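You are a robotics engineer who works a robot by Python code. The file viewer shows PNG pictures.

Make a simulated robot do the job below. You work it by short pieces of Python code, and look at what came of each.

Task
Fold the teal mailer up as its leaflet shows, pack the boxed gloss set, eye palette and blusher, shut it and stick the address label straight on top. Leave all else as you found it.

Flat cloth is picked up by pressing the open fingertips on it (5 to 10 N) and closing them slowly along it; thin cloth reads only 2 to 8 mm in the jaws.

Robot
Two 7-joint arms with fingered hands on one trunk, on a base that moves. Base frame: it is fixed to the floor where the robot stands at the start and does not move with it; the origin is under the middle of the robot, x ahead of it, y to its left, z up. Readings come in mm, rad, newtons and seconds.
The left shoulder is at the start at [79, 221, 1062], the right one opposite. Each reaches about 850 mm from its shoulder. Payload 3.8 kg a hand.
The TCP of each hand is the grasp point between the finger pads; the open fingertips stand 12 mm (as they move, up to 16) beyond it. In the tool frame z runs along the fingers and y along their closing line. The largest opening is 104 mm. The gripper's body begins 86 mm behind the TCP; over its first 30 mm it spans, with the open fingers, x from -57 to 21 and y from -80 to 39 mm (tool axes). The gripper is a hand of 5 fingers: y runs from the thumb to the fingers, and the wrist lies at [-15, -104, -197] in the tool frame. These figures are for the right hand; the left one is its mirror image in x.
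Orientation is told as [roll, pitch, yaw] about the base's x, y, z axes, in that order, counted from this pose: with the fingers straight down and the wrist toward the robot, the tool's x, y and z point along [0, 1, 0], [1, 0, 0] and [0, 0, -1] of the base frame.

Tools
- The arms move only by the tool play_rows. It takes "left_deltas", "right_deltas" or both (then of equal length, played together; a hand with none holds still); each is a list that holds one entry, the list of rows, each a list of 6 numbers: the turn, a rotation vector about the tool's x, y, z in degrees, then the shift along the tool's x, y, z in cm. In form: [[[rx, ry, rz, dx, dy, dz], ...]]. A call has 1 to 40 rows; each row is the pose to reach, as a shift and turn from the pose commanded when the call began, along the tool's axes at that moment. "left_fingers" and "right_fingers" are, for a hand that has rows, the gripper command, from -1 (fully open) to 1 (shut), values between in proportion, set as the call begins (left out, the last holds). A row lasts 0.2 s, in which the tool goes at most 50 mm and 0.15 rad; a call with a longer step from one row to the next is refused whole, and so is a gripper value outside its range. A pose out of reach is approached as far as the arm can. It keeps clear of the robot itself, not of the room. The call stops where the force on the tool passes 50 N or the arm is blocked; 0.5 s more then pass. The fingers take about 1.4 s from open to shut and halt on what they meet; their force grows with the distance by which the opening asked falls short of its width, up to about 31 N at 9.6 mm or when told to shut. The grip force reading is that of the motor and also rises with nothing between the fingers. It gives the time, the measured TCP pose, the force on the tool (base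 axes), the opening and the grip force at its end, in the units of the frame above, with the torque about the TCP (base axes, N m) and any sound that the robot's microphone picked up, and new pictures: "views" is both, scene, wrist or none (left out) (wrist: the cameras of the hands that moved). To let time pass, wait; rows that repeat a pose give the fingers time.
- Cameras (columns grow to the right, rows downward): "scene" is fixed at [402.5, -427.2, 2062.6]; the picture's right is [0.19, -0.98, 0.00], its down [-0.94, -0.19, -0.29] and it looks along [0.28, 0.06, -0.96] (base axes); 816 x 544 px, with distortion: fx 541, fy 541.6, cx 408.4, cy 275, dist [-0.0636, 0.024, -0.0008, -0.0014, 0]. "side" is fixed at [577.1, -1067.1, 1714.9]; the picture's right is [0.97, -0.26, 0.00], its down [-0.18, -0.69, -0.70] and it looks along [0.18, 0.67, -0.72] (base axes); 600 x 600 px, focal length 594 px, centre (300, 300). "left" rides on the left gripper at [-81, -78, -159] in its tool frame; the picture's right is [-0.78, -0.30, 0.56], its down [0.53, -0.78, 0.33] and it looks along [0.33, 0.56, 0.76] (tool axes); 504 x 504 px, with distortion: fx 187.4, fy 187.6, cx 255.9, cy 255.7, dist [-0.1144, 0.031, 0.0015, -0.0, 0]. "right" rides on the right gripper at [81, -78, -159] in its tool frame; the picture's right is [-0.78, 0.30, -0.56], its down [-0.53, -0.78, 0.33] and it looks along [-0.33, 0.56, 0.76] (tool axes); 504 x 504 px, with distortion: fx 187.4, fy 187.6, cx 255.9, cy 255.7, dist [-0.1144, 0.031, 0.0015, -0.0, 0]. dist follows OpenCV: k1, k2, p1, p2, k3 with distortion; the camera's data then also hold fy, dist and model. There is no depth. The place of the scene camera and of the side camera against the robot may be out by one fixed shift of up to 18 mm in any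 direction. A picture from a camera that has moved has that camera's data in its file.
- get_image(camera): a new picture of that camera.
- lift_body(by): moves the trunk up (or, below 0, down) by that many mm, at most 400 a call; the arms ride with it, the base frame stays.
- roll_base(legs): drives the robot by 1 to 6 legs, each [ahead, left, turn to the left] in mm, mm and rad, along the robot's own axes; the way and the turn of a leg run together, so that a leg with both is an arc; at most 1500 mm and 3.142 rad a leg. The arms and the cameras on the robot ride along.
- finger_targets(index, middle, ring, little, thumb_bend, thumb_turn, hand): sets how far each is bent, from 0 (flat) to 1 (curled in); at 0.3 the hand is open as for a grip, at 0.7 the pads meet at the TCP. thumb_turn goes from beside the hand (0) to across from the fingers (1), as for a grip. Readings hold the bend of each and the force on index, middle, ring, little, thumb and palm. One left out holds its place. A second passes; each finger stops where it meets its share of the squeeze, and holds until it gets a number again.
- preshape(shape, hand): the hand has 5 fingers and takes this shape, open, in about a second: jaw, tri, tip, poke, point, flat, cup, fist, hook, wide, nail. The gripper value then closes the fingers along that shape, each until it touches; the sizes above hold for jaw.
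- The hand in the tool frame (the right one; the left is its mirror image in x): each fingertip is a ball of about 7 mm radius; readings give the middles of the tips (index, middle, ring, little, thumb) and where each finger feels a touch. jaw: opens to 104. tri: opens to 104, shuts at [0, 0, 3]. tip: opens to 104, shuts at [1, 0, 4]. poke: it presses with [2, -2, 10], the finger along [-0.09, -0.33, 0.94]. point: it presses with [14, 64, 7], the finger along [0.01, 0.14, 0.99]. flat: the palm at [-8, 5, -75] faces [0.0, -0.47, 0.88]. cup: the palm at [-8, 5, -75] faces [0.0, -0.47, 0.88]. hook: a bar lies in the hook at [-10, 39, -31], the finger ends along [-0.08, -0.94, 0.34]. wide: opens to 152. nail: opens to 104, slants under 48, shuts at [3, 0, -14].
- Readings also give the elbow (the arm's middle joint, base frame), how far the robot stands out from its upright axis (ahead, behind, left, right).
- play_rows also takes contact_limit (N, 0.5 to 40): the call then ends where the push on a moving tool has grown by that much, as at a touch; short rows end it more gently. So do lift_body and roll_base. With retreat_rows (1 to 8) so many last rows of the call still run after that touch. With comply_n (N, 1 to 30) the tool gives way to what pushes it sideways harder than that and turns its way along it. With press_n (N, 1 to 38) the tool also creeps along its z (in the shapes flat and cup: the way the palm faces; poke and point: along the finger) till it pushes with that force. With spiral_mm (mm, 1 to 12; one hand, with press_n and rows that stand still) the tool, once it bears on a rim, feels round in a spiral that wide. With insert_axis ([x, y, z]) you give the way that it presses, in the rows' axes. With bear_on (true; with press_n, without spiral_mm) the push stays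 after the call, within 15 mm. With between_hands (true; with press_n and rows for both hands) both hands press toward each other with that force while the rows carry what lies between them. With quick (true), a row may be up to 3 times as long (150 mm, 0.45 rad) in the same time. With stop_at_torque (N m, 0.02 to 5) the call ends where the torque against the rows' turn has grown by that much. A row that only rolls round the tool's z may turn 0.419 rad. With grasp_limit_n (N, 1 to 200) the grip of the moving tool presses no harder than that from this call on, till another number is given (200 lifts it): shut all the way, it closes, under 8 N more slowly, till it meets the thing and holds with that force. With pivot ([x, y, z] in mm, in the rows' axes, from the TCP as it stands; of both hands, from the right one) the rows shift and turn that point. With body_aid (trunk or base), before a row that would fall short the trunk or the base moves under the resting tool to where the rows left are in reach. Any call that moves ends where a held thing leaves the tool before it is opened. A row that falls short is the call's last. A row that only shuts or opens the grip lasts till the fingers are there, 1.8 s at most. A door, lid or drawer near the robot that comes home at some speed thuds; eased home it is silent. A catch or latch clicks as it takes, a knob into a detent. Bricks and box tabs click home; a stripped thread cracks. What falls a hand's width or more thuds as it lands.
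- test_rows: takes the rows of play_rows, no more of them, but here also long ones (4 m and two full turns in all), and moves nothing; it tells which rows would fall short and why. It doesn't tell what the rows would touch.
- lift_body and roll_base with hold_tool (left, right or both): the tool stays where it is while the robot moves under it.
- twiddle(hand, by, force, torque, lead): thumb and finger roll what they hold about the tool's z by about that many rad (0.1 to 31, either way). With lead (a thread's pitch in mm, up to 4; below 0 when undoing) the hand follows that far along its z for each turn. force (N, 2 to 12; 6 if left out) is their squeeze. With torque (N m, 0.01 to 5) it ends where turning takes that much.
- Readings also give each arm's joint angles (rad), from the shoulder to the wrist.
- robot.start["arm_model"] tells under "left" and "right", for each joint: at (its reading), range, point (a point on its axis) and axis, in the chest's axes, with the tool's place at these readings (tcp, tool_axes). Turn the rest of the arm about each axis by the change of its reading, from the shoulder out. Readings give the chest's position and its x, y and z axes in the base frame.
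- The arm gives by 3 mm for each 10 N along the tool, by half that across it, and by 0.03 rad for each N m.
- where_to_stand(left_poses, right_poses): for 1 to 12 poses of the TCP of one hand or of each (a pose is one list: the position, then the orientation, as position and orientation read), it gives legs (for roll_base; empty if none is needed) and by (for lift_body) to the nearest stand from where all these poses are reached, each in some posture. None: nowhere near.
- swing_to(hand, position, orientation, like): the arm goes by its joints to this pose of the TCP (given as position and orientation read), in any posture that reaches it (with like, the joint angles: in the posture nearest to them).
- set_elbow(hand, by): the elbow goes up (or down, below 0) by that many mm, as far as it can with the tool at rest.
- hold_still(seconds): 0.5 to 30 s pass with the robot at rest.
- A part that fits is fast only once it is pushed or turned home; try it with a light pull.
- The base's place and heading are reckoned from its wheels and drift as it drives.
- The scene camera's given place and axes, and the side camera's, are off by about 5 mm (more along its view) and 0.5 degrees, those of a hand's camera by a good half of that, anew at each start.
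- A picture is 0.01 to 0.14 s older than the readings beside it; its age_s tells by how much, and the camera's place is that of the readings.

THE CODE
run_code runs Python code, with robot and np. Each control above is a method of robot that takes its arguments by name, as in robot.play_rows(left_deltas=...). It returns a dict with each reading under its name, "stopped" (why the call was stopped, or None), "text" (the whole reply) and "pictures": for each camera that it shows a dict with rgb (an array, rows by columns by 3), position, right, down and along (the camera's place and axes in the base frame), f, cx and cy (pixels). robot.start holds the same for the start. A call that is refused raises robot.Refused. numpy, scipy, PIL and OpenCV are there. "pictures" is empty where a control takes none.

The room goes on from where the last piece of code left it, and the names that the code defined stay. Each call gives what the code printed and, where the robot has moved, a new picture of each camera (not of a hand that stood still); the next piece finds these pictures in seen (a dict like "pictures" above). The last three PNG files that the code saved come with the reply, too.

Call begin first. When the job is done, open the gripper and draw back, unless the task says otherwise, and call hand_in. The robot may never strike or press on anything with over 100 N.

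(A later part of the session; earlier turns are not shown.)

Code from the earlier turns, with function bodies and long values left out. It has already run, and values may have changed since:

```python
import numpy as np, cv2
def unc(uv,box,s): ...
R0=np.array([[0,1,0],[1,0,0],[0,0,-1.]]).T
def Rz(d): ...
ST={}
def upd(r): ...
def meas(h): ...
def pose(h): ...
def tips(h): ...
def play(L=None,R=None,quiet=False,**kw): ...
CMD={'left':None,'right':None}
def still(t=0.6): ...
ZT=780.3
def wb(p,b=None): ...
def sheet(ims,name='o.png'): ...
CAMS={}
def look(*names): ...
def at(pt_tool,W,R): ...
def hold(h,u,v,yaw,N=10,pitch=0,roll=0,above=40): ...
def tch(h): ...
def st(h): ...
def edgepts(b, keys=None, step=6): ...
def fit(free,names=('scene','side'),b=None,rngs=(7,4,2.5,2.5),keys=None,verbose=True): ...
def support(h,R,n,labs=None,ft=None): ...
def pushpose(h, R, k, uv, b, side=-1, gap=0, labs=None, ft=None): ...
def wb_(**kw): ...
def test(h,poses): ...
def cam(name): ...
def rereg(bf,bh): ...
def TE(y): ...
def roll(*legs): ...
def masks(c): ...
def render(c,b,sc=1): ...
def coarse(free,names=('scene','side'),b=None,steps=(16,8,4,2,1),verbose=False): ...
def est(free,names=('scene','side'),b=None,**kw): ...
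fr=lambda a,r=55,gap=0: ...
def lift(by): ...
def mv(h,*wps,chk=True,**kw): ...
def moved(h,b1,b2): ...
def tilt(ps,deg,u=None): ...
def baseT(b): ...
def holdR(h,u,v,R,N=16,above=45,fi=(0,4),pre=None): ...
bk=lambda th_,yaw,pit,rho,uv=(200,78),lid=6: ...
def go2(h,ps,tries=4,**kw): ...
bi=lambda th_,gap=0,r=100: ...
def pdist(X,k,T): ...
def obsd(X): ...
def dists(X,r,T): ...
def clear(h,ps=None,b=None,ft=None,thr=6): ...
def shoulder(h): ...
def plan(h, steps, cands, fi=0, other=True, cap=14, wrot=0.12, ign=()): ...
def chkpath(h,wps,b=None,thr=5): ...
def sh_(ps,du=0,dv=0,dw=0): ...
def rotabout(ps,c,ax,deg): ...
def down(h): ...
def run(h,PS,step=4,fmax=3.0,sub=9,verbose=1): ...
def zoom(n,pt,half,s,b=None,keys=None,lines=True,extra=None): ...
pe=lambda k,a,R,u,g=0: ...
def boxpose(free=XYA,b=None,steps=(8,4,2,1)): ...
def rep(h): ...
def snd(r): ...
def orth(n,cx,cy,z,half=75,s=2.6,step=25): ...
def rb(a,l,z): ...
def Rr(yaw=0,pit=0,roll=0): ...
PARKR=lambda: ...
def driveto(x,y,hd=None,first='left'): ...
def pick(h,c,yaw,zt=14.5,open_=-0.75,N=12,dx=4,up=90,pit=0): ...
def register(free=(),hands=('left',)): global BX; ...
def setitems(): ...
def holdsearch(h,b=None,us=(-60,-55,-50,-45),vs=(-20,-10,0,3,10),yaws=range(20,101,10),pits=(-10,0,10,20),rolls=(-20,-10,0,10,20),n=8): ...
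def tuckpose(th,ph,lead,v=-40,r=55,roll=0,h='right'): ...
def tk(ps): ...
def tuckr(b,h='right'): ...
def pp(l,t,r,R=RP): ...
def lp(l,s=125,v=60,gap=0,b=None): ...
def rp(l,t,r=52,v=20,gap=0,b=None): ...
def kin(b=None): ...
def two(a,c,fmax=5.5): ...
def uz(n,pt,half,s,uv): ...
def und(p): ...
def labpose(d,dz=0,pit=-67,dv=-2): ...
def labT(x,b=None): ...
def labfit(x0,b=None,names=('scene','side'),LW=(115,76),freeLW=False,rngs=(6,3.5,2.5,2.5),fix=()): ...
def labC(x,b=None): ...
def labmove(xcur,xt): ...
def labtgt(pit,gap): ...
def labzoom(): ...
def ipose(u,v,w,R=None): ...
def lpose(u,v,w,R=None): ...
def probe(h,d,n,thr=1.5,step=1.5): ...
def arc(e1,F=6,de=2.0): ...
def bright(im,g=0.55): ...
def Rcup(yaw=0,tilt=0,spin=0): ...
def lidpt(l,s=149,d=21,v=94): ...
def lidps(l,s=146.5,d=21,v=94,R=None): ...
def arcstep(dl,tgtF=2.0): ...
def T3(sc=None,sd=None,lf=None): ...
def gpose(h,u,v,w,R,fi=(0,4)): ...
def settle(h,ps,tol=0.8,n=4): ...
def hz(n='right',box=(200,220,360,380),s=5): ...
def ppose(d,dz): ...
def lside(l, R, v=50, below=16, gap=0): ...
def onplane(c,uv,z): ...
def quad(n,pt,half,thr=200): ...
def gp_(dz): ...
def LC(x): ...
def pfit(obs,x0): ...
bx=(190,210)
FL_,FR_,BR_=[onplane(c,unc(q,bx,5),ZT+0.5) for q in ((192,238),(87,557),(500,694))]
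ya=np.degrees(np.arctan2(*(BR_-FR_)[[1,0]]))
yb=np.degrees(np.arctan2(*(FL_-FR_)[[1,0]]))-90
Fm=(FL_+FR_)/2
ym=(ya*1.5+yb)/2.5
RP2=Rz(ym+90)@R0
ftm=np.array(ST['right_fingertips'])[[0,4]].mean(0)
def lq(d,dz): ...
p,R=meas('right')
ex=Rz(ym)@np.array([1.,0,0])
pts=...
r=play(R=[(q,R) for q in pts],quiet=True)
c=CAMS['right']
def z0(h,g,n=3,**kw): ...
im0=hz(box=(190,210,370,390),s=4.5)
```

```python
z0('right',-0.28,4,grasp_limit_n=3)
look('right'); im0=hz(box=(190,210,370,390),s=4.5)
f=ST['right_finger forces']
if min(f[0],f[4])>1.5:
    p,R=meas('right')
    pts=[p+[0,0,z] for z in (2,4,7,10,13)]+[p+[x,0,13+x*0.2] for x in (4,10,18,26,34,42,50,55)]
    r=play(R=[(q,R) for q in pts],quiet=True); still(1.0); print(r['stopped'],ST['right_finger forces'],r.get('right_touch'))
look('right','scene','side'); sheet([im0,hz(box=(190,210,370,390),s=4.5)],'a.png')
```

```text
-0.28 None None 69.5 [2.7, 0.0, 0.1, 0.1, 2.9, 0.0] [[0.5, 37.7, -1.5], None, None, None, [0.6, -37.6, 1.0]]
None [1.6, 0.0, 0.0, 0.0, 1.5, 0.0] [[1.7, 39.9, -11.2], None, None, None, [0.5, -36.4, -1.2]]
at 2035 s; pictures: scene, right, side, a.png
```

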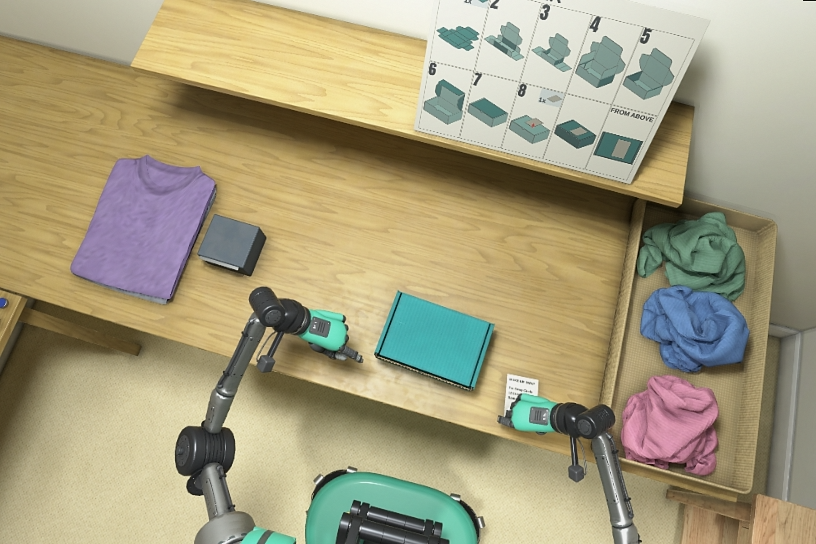

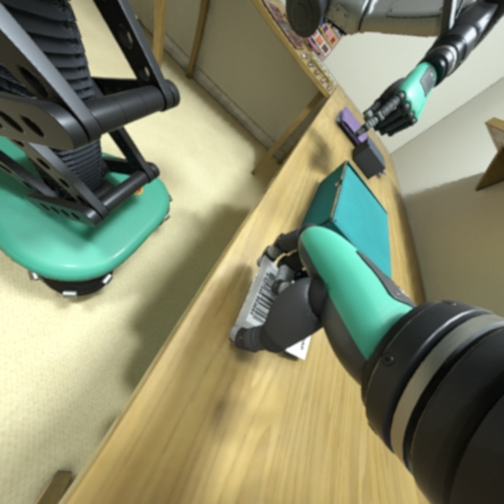

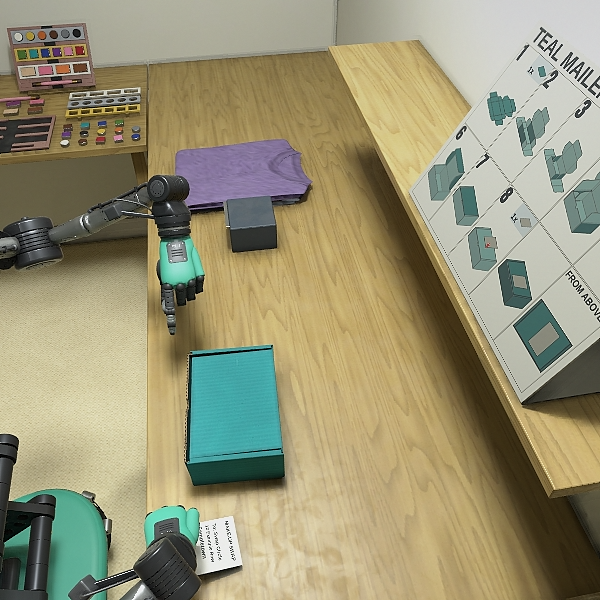

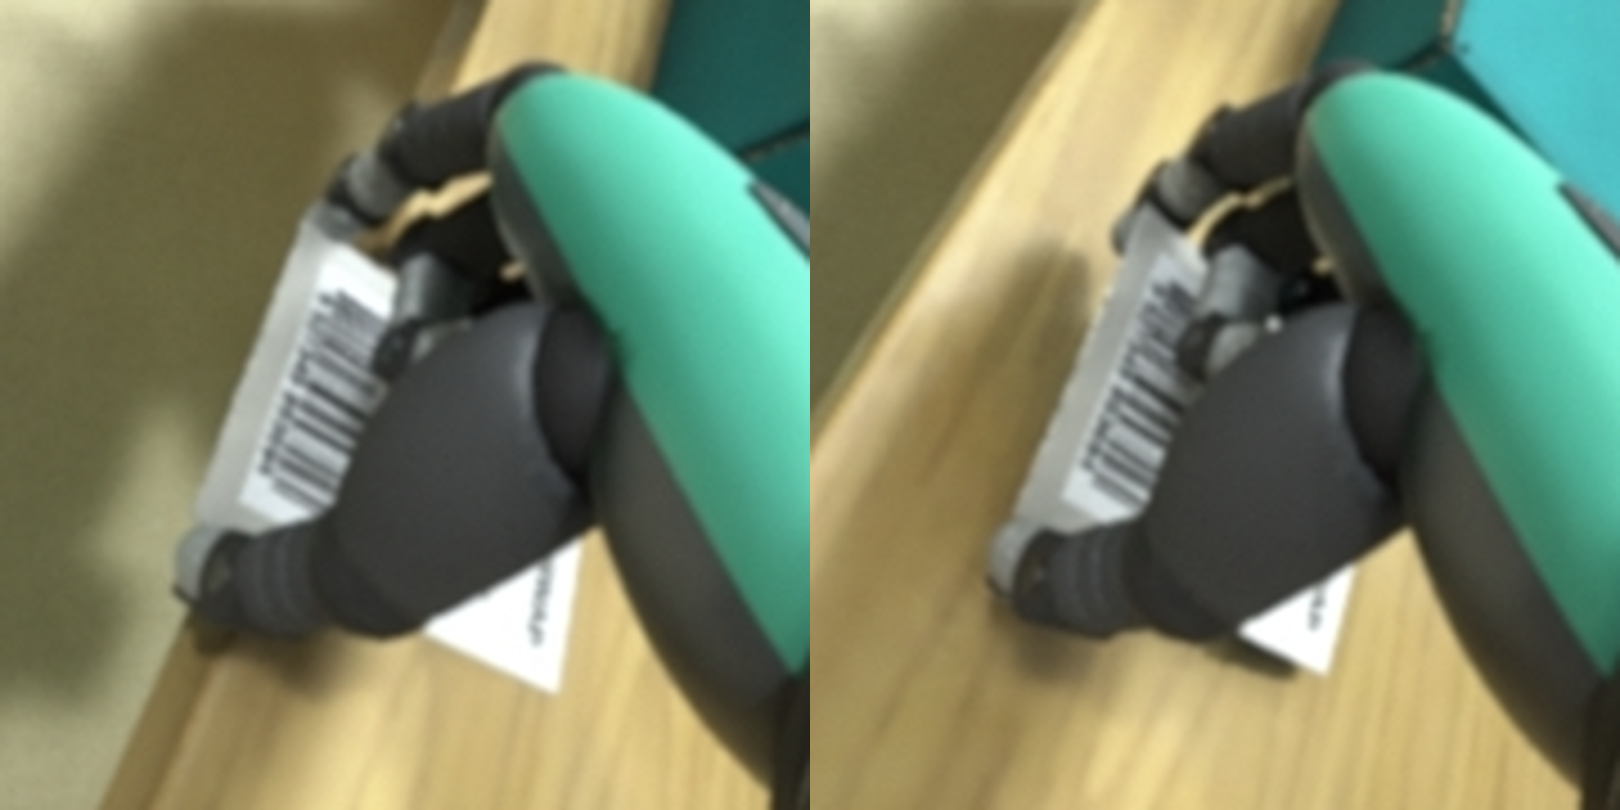

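```python
im0=hz(box=(190,210,370,390),s=4.5)
for i in range(3):
    r=still(2.0); print(ST['right_finger forces'],r.get('right_touch'),ST['right_opening'])
look('right','scene','side'); sheet([im0,hz(box=(190,210,370,390),s=4.5)],'a.png')
sheet([hz('scene',(485,360,555,430),12),hz('side',(160,490,260,590),8.4)],'b.png'); print(meas('right')[0])
```

```text
[1.6, 0.0, 0.0, 0.0, 1.5, 0.0] [[0.8, 39.0, -11.3], None, None, None, [-0.2, -37.1, -0.8]] 65.3
[1.6, 0.0, 0.0, 0.0, 1.5, 0.0] [[1.6, 39.2, -10.6], None, None, None, [-0.3, -37.0, -1.3]] 65.3
[1.6, 0.0, 0.1, 0.1, 1.5, 0.0] [[1.7, 39.7, -11.0], None, None, None, [0.4, -37.0, -1.2]] 65.3
[ 472.6 -689.4  806.2]
at 2041 s; pictures: scene, side, a.png, b.png
```

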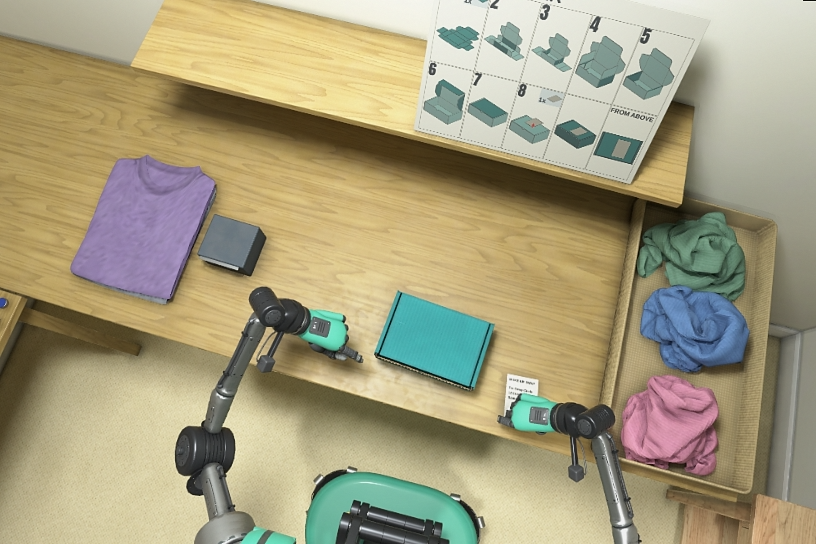

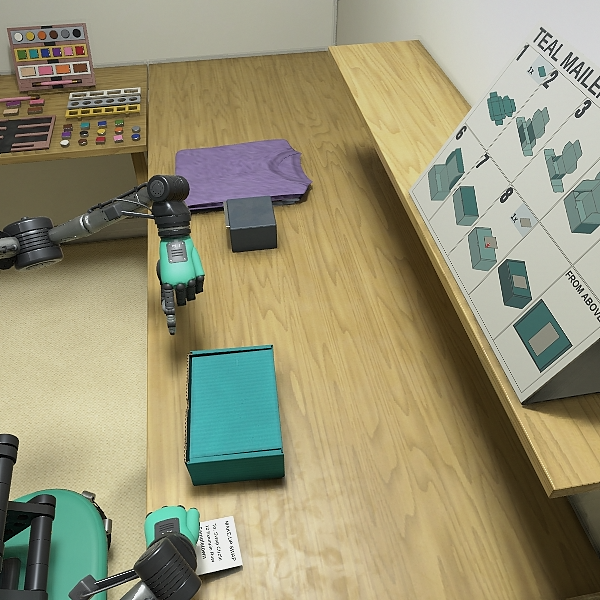

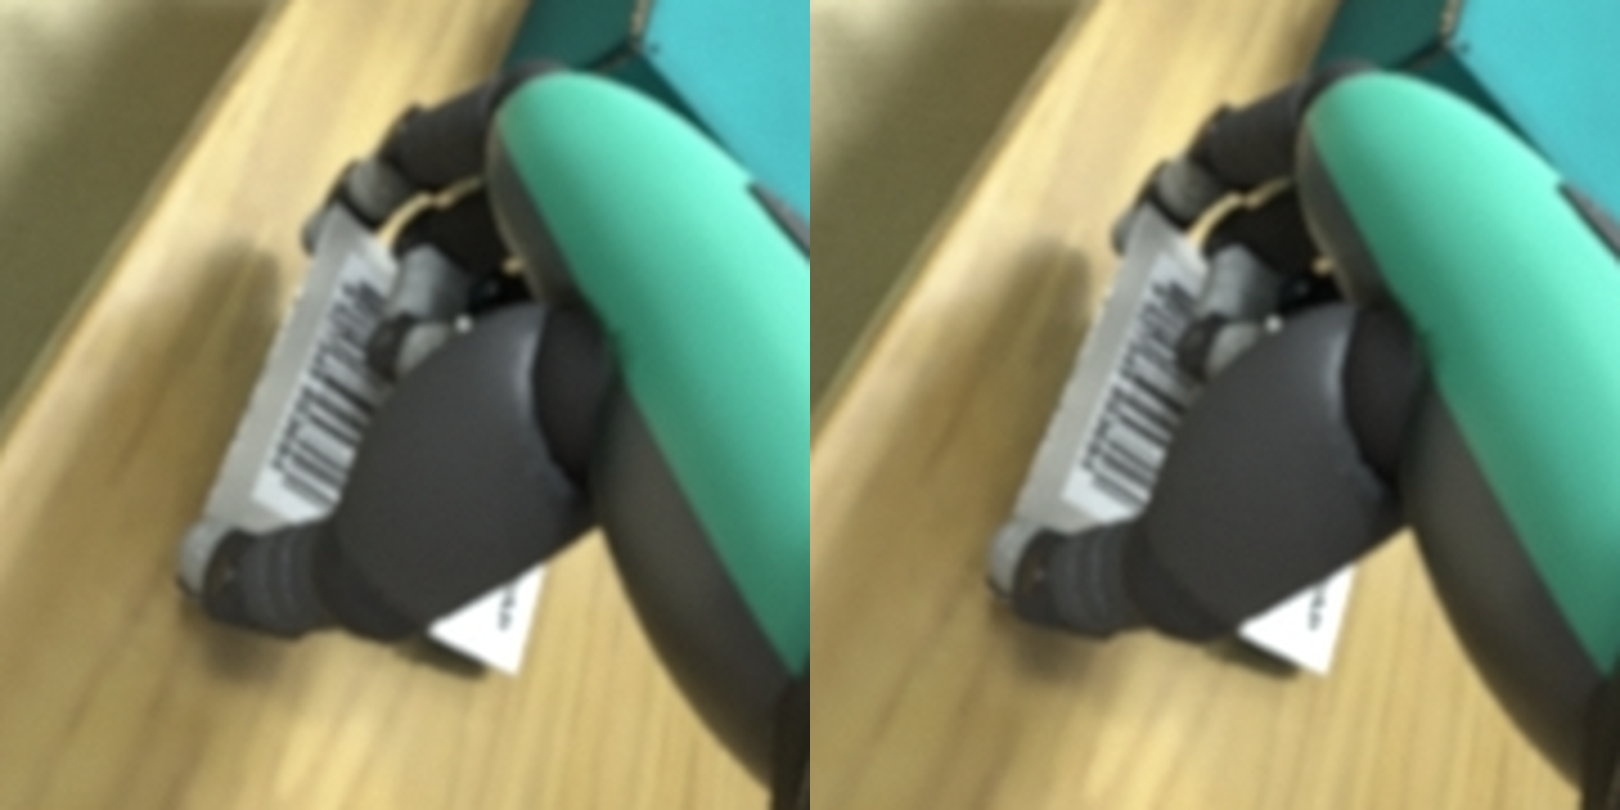

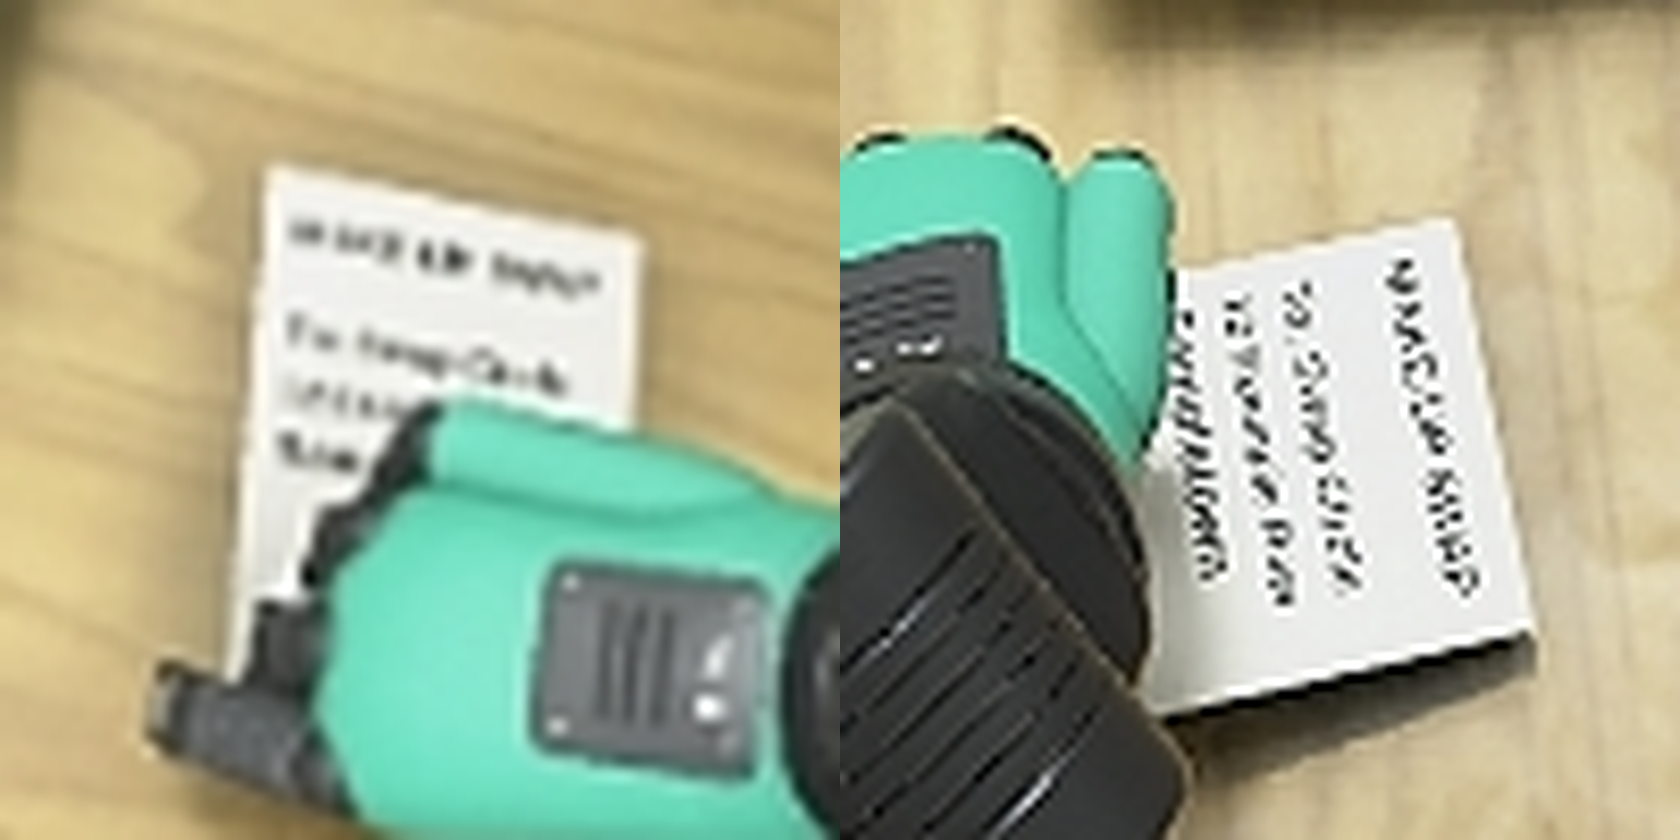

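```python
def rel(h,pts,**kw):
    CMD[h]=None; p,R=meas(h); r=play(**{'L' if h=='left' else 'R':[(p+np.array(q,float),R) for q in pts]},quiet=True,**kw); CMD[h]=None
    print(r['stopped'],r.get('heard'),np.round(meas(h)[0],1),ST[h+'_finger forces'],r.get(h+'_touch')); return r
rel('right',[[-x,0,-x*0.12] for x in (3,8,15,23,31,39,46,52,55,55)])
rel('right',[[0,0,-z] for z in (1.5,3,4.5,6,7.5,9,10.4,10.4)])
look('right'); ims=[hz(box=(200,220,340,380),s=3.5)]
print(ST['right_bend'])
for g in (-0.345,-0.41):
    z0('right',g,3); print(ST['right_bend']); look('right'); ims.append(hz(box=(200,220,340,380),s=3.5))
sheet(ims,'a.png')
```

```text
None None [ 415.3 -689.2  799.5] [1.5, 0.1, 0.0, 0.0, 1.4, 0.0] [[1.7, 39.1, -11.5], None, None, None, [0.6, -36.8, -1.6]]
None None [ 416.5 -688.2  788.6] [1.5, 0.0, 0.0, 0.0, 1.4, 0.1] [[0.9, 39.6, -11.3], None, None, None, [-0.8, -37.3, -1.1]]
[0.44, 0.94, 0.96, 0.97, 0.44, 1.0]
-0.345 None None 68.1 [0.2, 0.0, 0.0, 0.1, 0.1, 0.0] None
[0.42, 0.93, 0.95, 0.96, 0.43, 1.0]
-0.41 None None 69.5 [0.0, 0.0, 0.0, 0.0, 0.1, 0.0] None
[0.42, 0.93, 0.95, 0.96, 0.43, 1.0]
at 2047 s; pictures: scene, right, side, a.png
```

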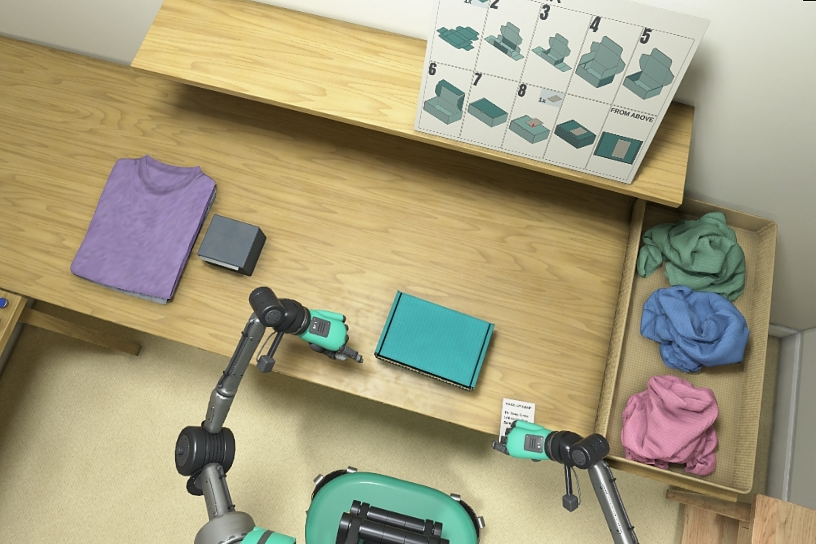

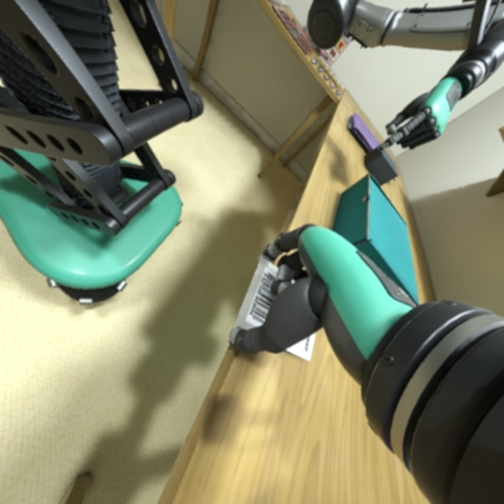

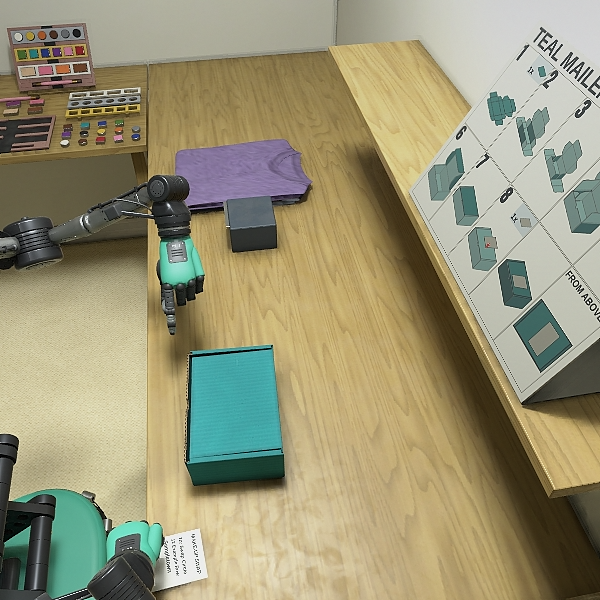

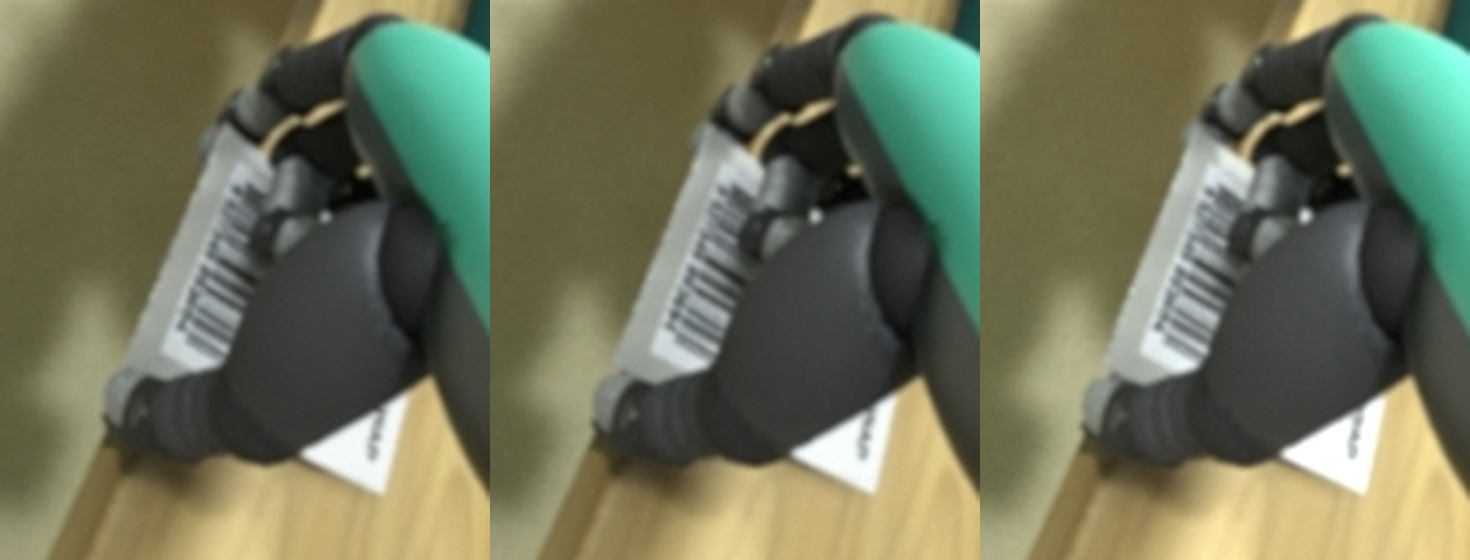

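```python
ims=[]
for g in (-0.472,-0.535,-0.6):
    z0('right',g,3); print(ST['right_bend'],ST['right_fingertips'][0],ST['right_fingertips'][4]); look('right'); ims.append(hz(box=(200,220,340,380),s=4.5))
sheet(ims,'a.png')
```

```text
-0.472 None None 72.6 [0.0, 0.0, 0.0, 0.0, 0.0, 0.1] None
[0.4, 0.93, 0.95, 0.96, 0.42, 1.0] [-0.3, 45.5, 4.2] [-0.1, -46.2, 3.4]
-0.535 None None 75.4 [0.0, 0.0, 0.0, 0.0, 0.0, 0.0] None
[0.39, 0.93, 0.95, 0.96, 0.41, 0.99] [0.4, 47.0, 4.1] [0.0, -46.3, 2.7]
-0.6 None None 79.3 [0.0, 0.0, 0.0, 0.0, 0.0, 0.1] None
[0.38, 0.93, 0.95, 0.96, 0.4, 0.99] [0.1, 49.0, 4.1] [-0.1, -48.5, 2.4]
at 2055 s; pictures: scene, right, side, a.png
```

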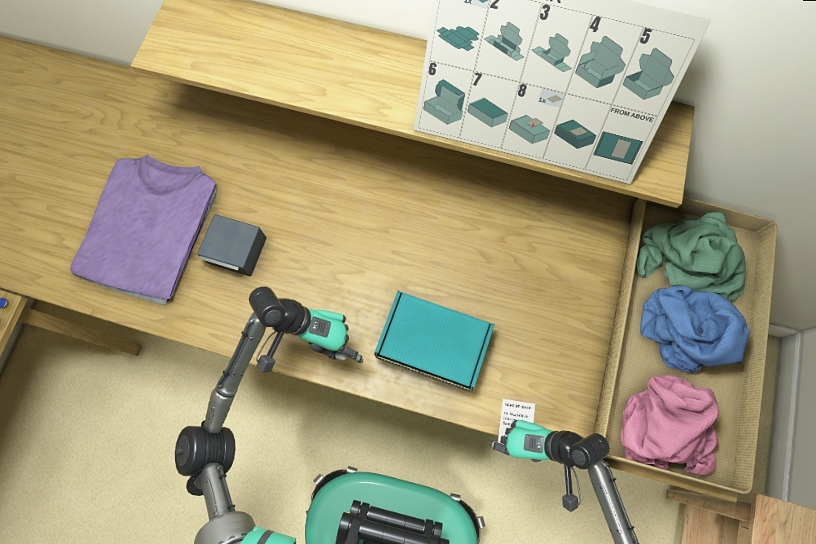

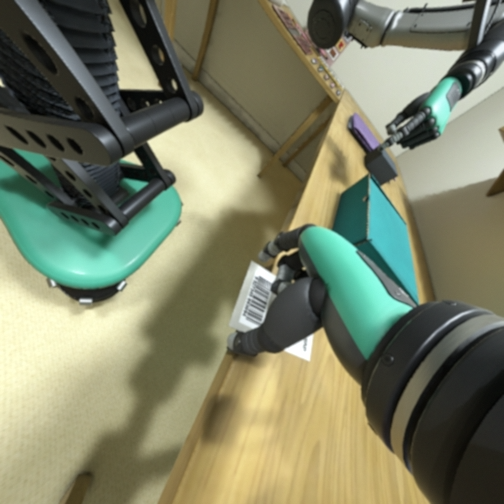

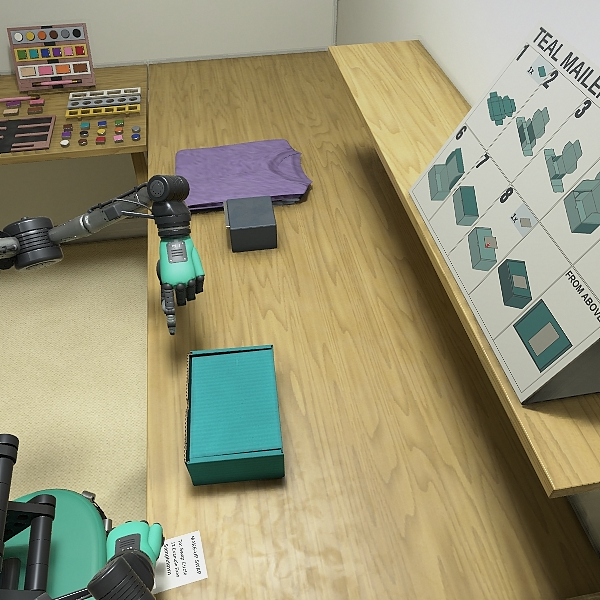

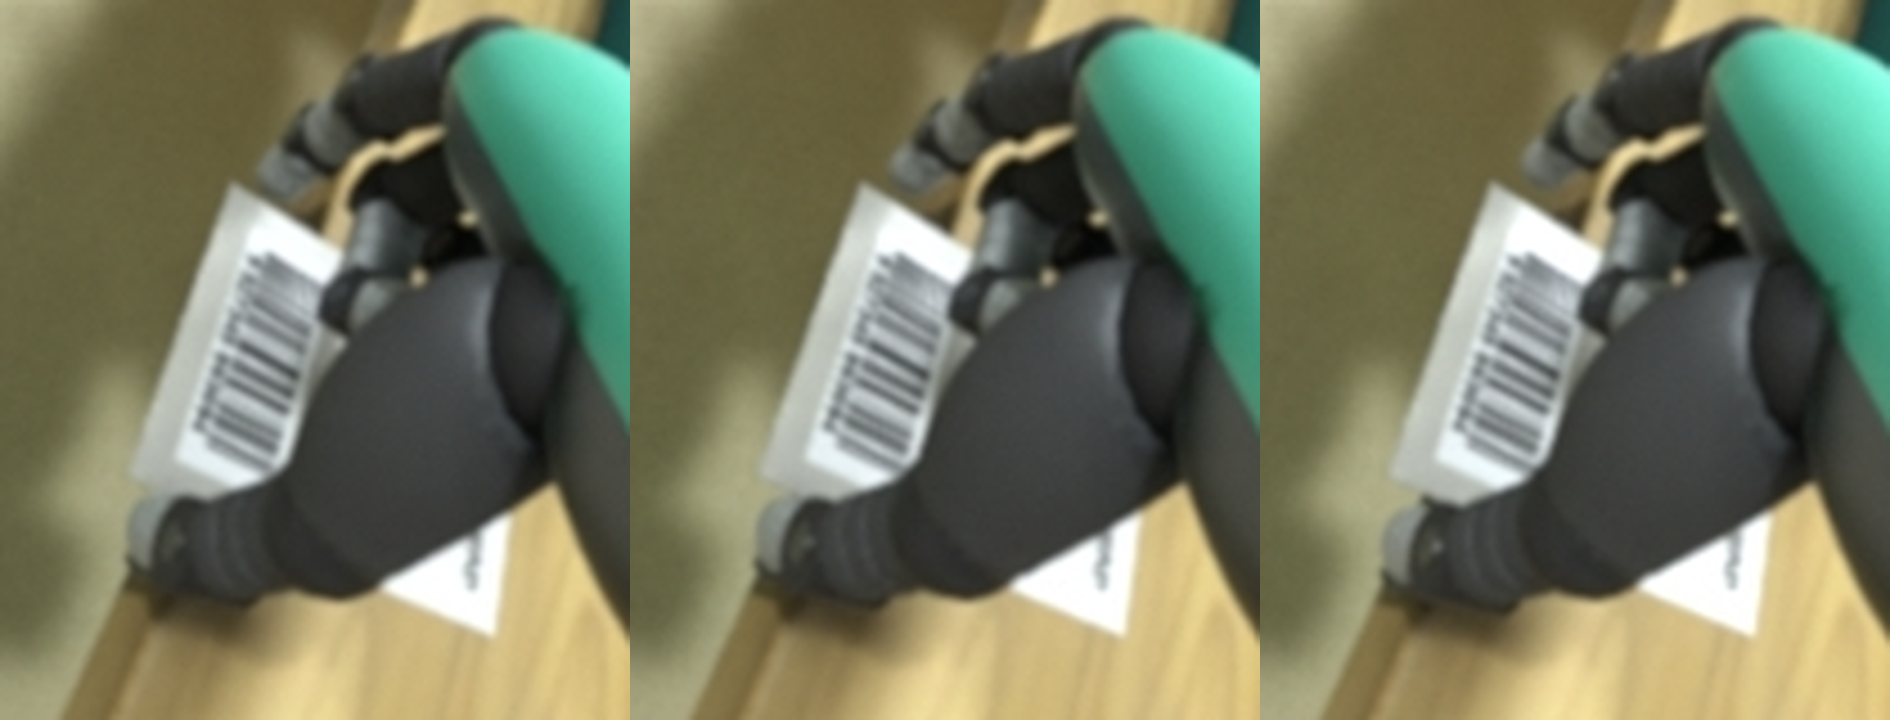

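```python
rel('right',[[0,0,-z] for z in (1.5,3,4.5,5.9,5.9)])
z0('right',-0.53,3,grasp_limit_n=2)
z0('right',-0.46,3)
look('right'); im0=hz(box=(190,210,370,390),s=4.5)
z0('right',-0.385,3)
r=still(1.0); print(ST['right_finger forces'],r.get('right_touch'))
look('right'); sheet([im0,hz(box=(190,210,370,390),s=4.5)],'a.png')
```

```text
None None [ 415.2 -690.1  783.5] [0.1, 0.1, 0.0, 0.0, 0.0, 0.0] None
-0.53 None None 76.3 [0.0, 0.1, 0.1, 0.1, 0.0, 0.1] None
-0.46 None None 72.6 [0.0, 0.0, 0.1, 0.0, 0.0, 0.0] None
-0.385 None None 75.8 [1.4, 0.0, 0.0, 0.0, 1.4, 0.0] [[0.1, 38.9, 3.7], None, None, None, [-0.1, -37.9, 3.1]]
[1.4, 0.1, 0.0, 0.0, 1.4, 0.0] [[0.2, 37.3, 1.9], None, None, None, [-0.1, -39.0, 2.6]]
at 2060 s; pictures: scene, right, side, a.png
```

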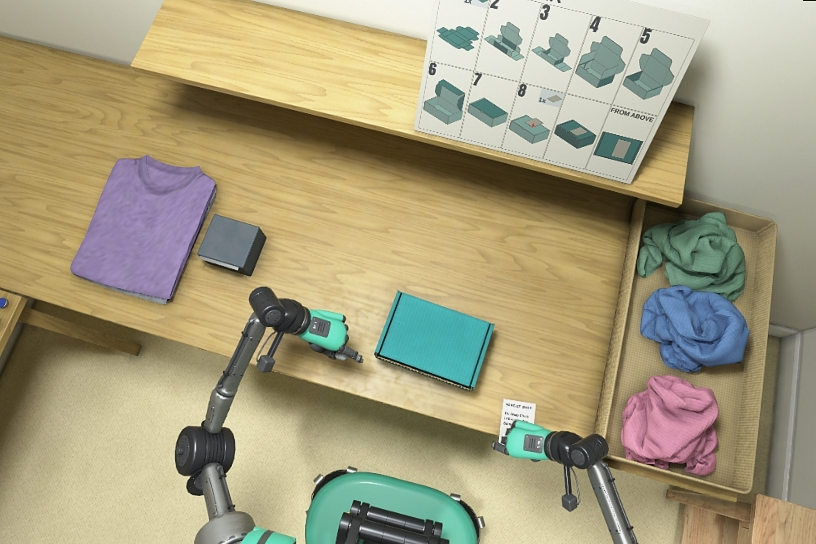

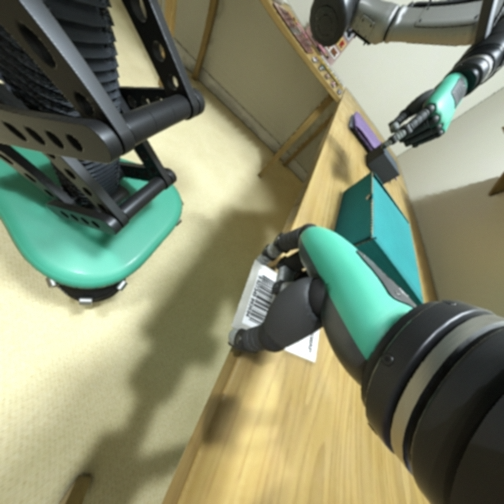

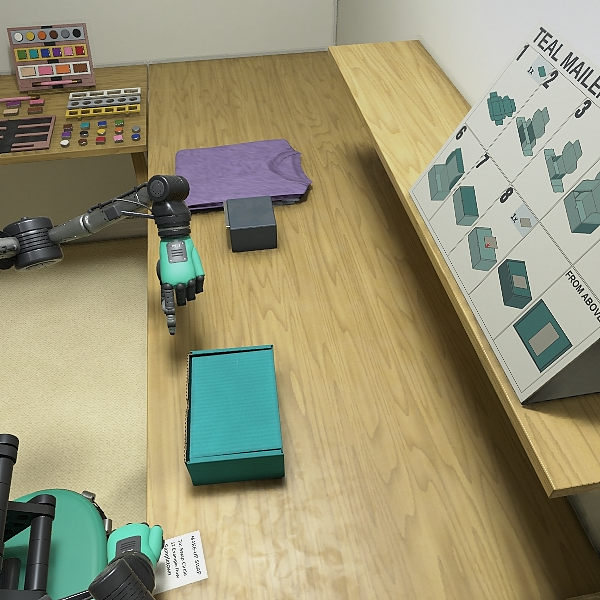

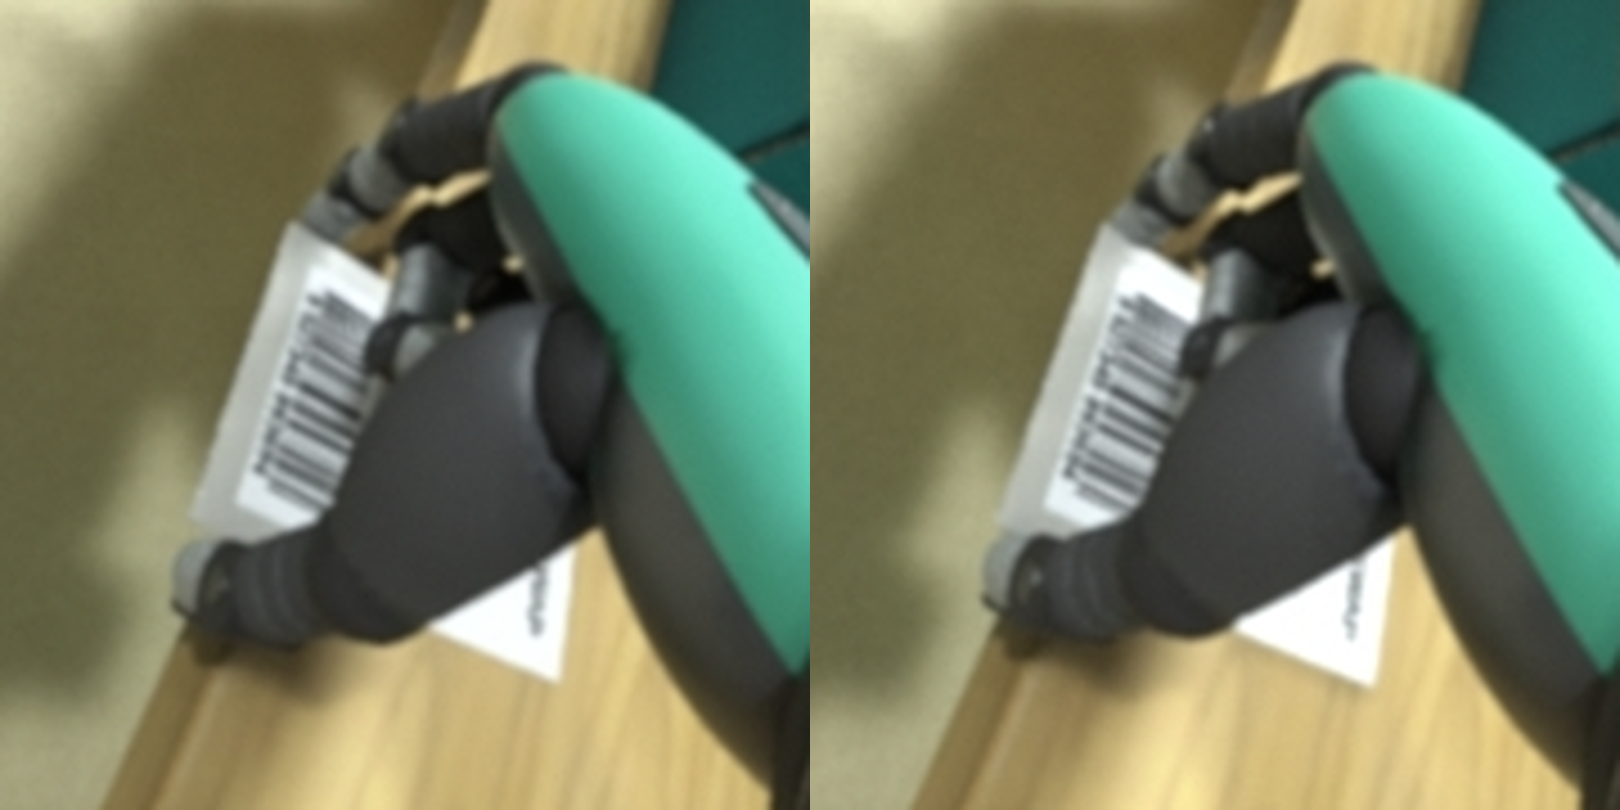

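```python
im0=hz(box=(190,210,370,390),s=4.5)
rel('right',[[0,0,z] for z in (2,4,7,10,13)]+[[x,0,13+x*0.2] for x in (4,10,18,26,34,42,50,55)])
for i in range(3):
    r=still(1.5); print(ST['right_finger forces'],r.get('right_touch'))
look('right','scene','side'); sheet([im0,hz(box=(190,210,370,390),s=4.5)],'a.png')
```

```text
None None [ 471.  -690.   808.9] [0.8, 0.0, 0.0, 0.2, 0.8, 0.1] [[-0.8, 37.4, 2.5], None, None, None, [1.4, -38.5, 2.8]]
[0.5, 0.0, 0.0, 0.0, 0.6, 0.0] [[0.6, 36.5, 1.8], None, None, None, [1.6, -39.2, 2.7]]
[0.5, 0.0, 0.0, 0.0, 0.6, 0.1] [[-0.1, 36.2, 1.8], None, None, None, [-0.8, -39.3, 1.9]]
[0.6, 0.0, 0.1, 0.0, 0.6, 0.0] [[-0.8, 37.3, 1.5], None, None, None, [-0.4, -38.4, 1.2]]
at 2068 s; pictures: scene, right, side, a.png
```

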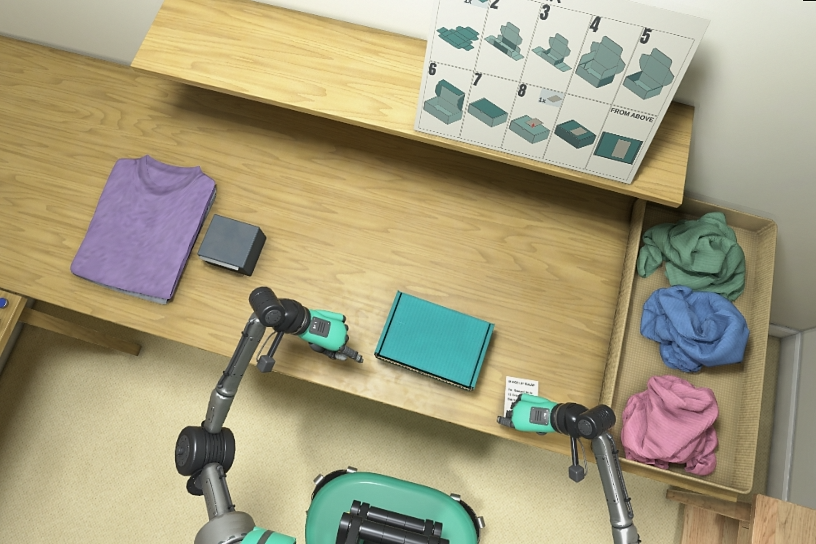

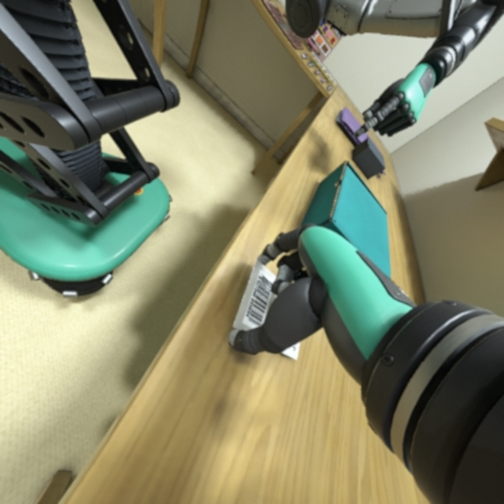

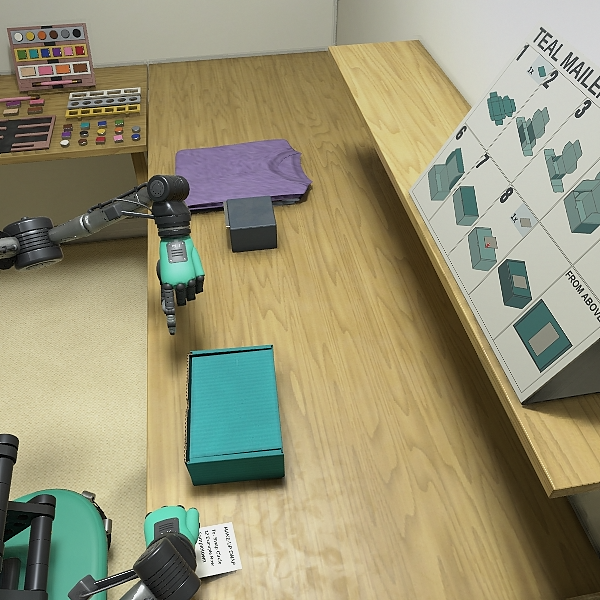

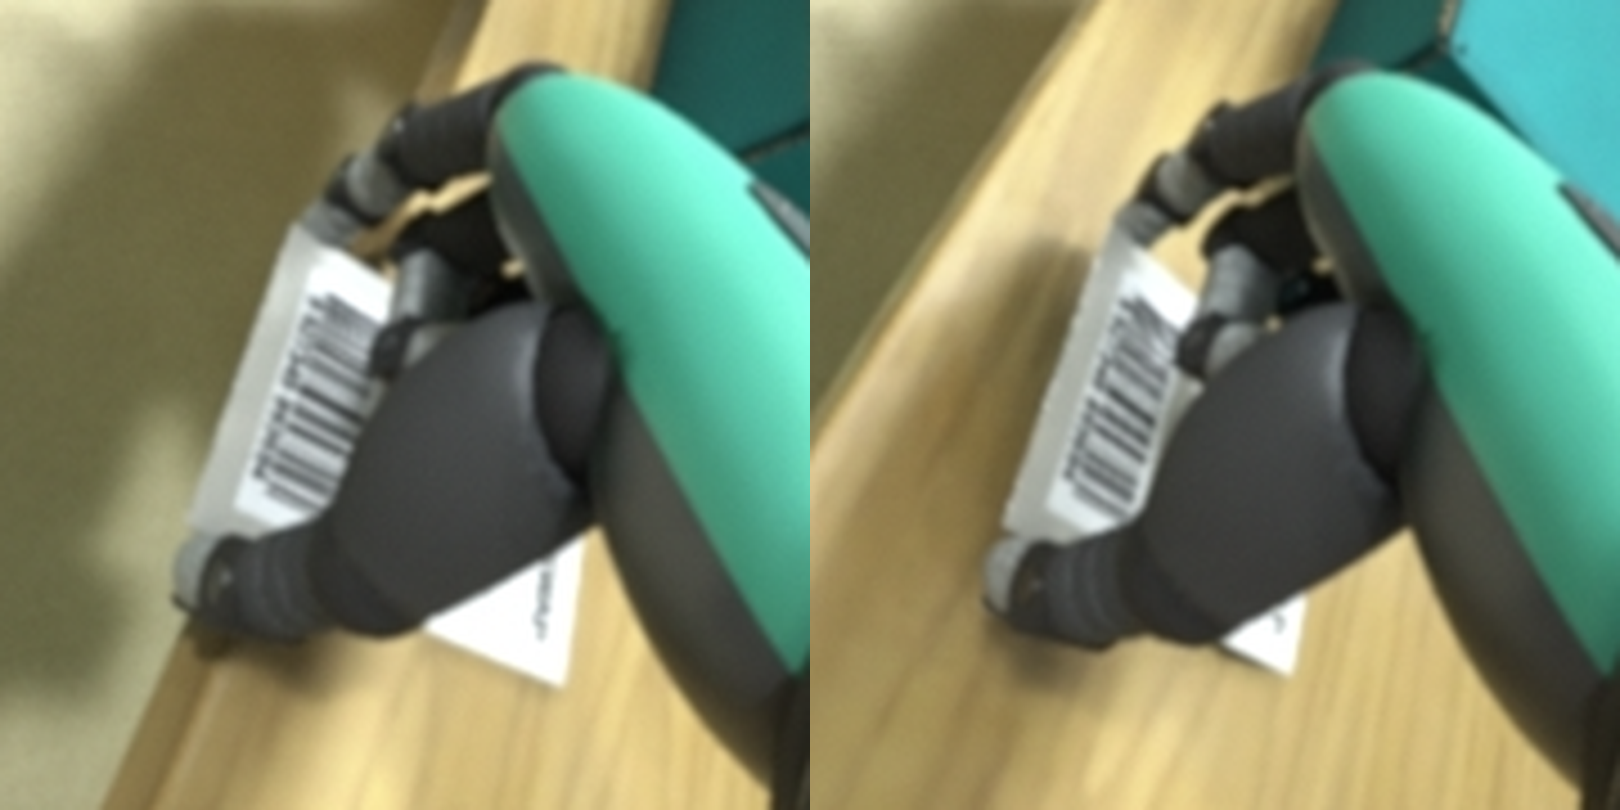

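```python
rel('right',[[-x,0,-x*0.2] for x in (3,8,15,23,31,39,46,52,55,55)])
rel('right',[[0,0,-z] for z in (2,4,6,8,10,11.5,12.3,12.3)])
z0('right',-0.56,3)
look('right'); im0=hz(box=(190,210,370,390),s=4.5)
z0('right',-0.46,3,grasp_limit_n=2.3)
z0('right',-0.29,4)
for i in range(3):
    r=still(1.5); print(ST['right_finger forces'],r.get('right_touch'))
look('right'); sheet([im0,hz(box=(190,210,370,390),s=4.5)],'a.png')
```

```text
None None [ 416.6 -688.8  795.5] [0.6, 0.0, 0.0, 0.0, 0.6, 0.0] [[0.4, 36.6, 2.0], None, None, None, [-0.6, -38.7, 1.9]]
None None [ 416.  -690.2  784.1] [0.7, 0.0, 0.1, 0.0, 0.6, 0.1] [[-0.6, 36.7, 2.1], None, None, None, [0.1, -39.2, 2.4]]
-0.56 None None 78.5 [0.0, 0.0, 0.1, 0.0, 0.0, 0.0] None
-0.46 None None 72.8 [1.1, 0.1, 0.0, 0.0, 1.1, 0.0] [[0.6, 38.1, 1.3], None, None, None, [0.0, -37.6, 2.5]]
-0.29 None None 68.1 [2.6, 0.1, 0.0, 0.0, 2.8, 0.1] [[-0.5, 37.6, -1.8], None, None, None, [0.1, -36.9, -0.3]]
[2.3, 0.0, 0.1, 0.0, 2.2, 0.0] [[2.5, 39.0, -10.5], None, None, None, [0.6, -37.6, -4.2]]
[2.1, 0.0, 0.1, 0.1, 2.0, 0.1] [[0.6, 38.7, -10.8], None, None, None, [0.2, -36.6, -3.7]]
[1.5, 0.1, 0.0, 0.0, 1.6, 0.1] [[1.5, 39.2, -10.7], None, None, None, [-0.6, -36.9, -2.4]]
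at 2079 s; pictures: scene, right, side, a.png
```

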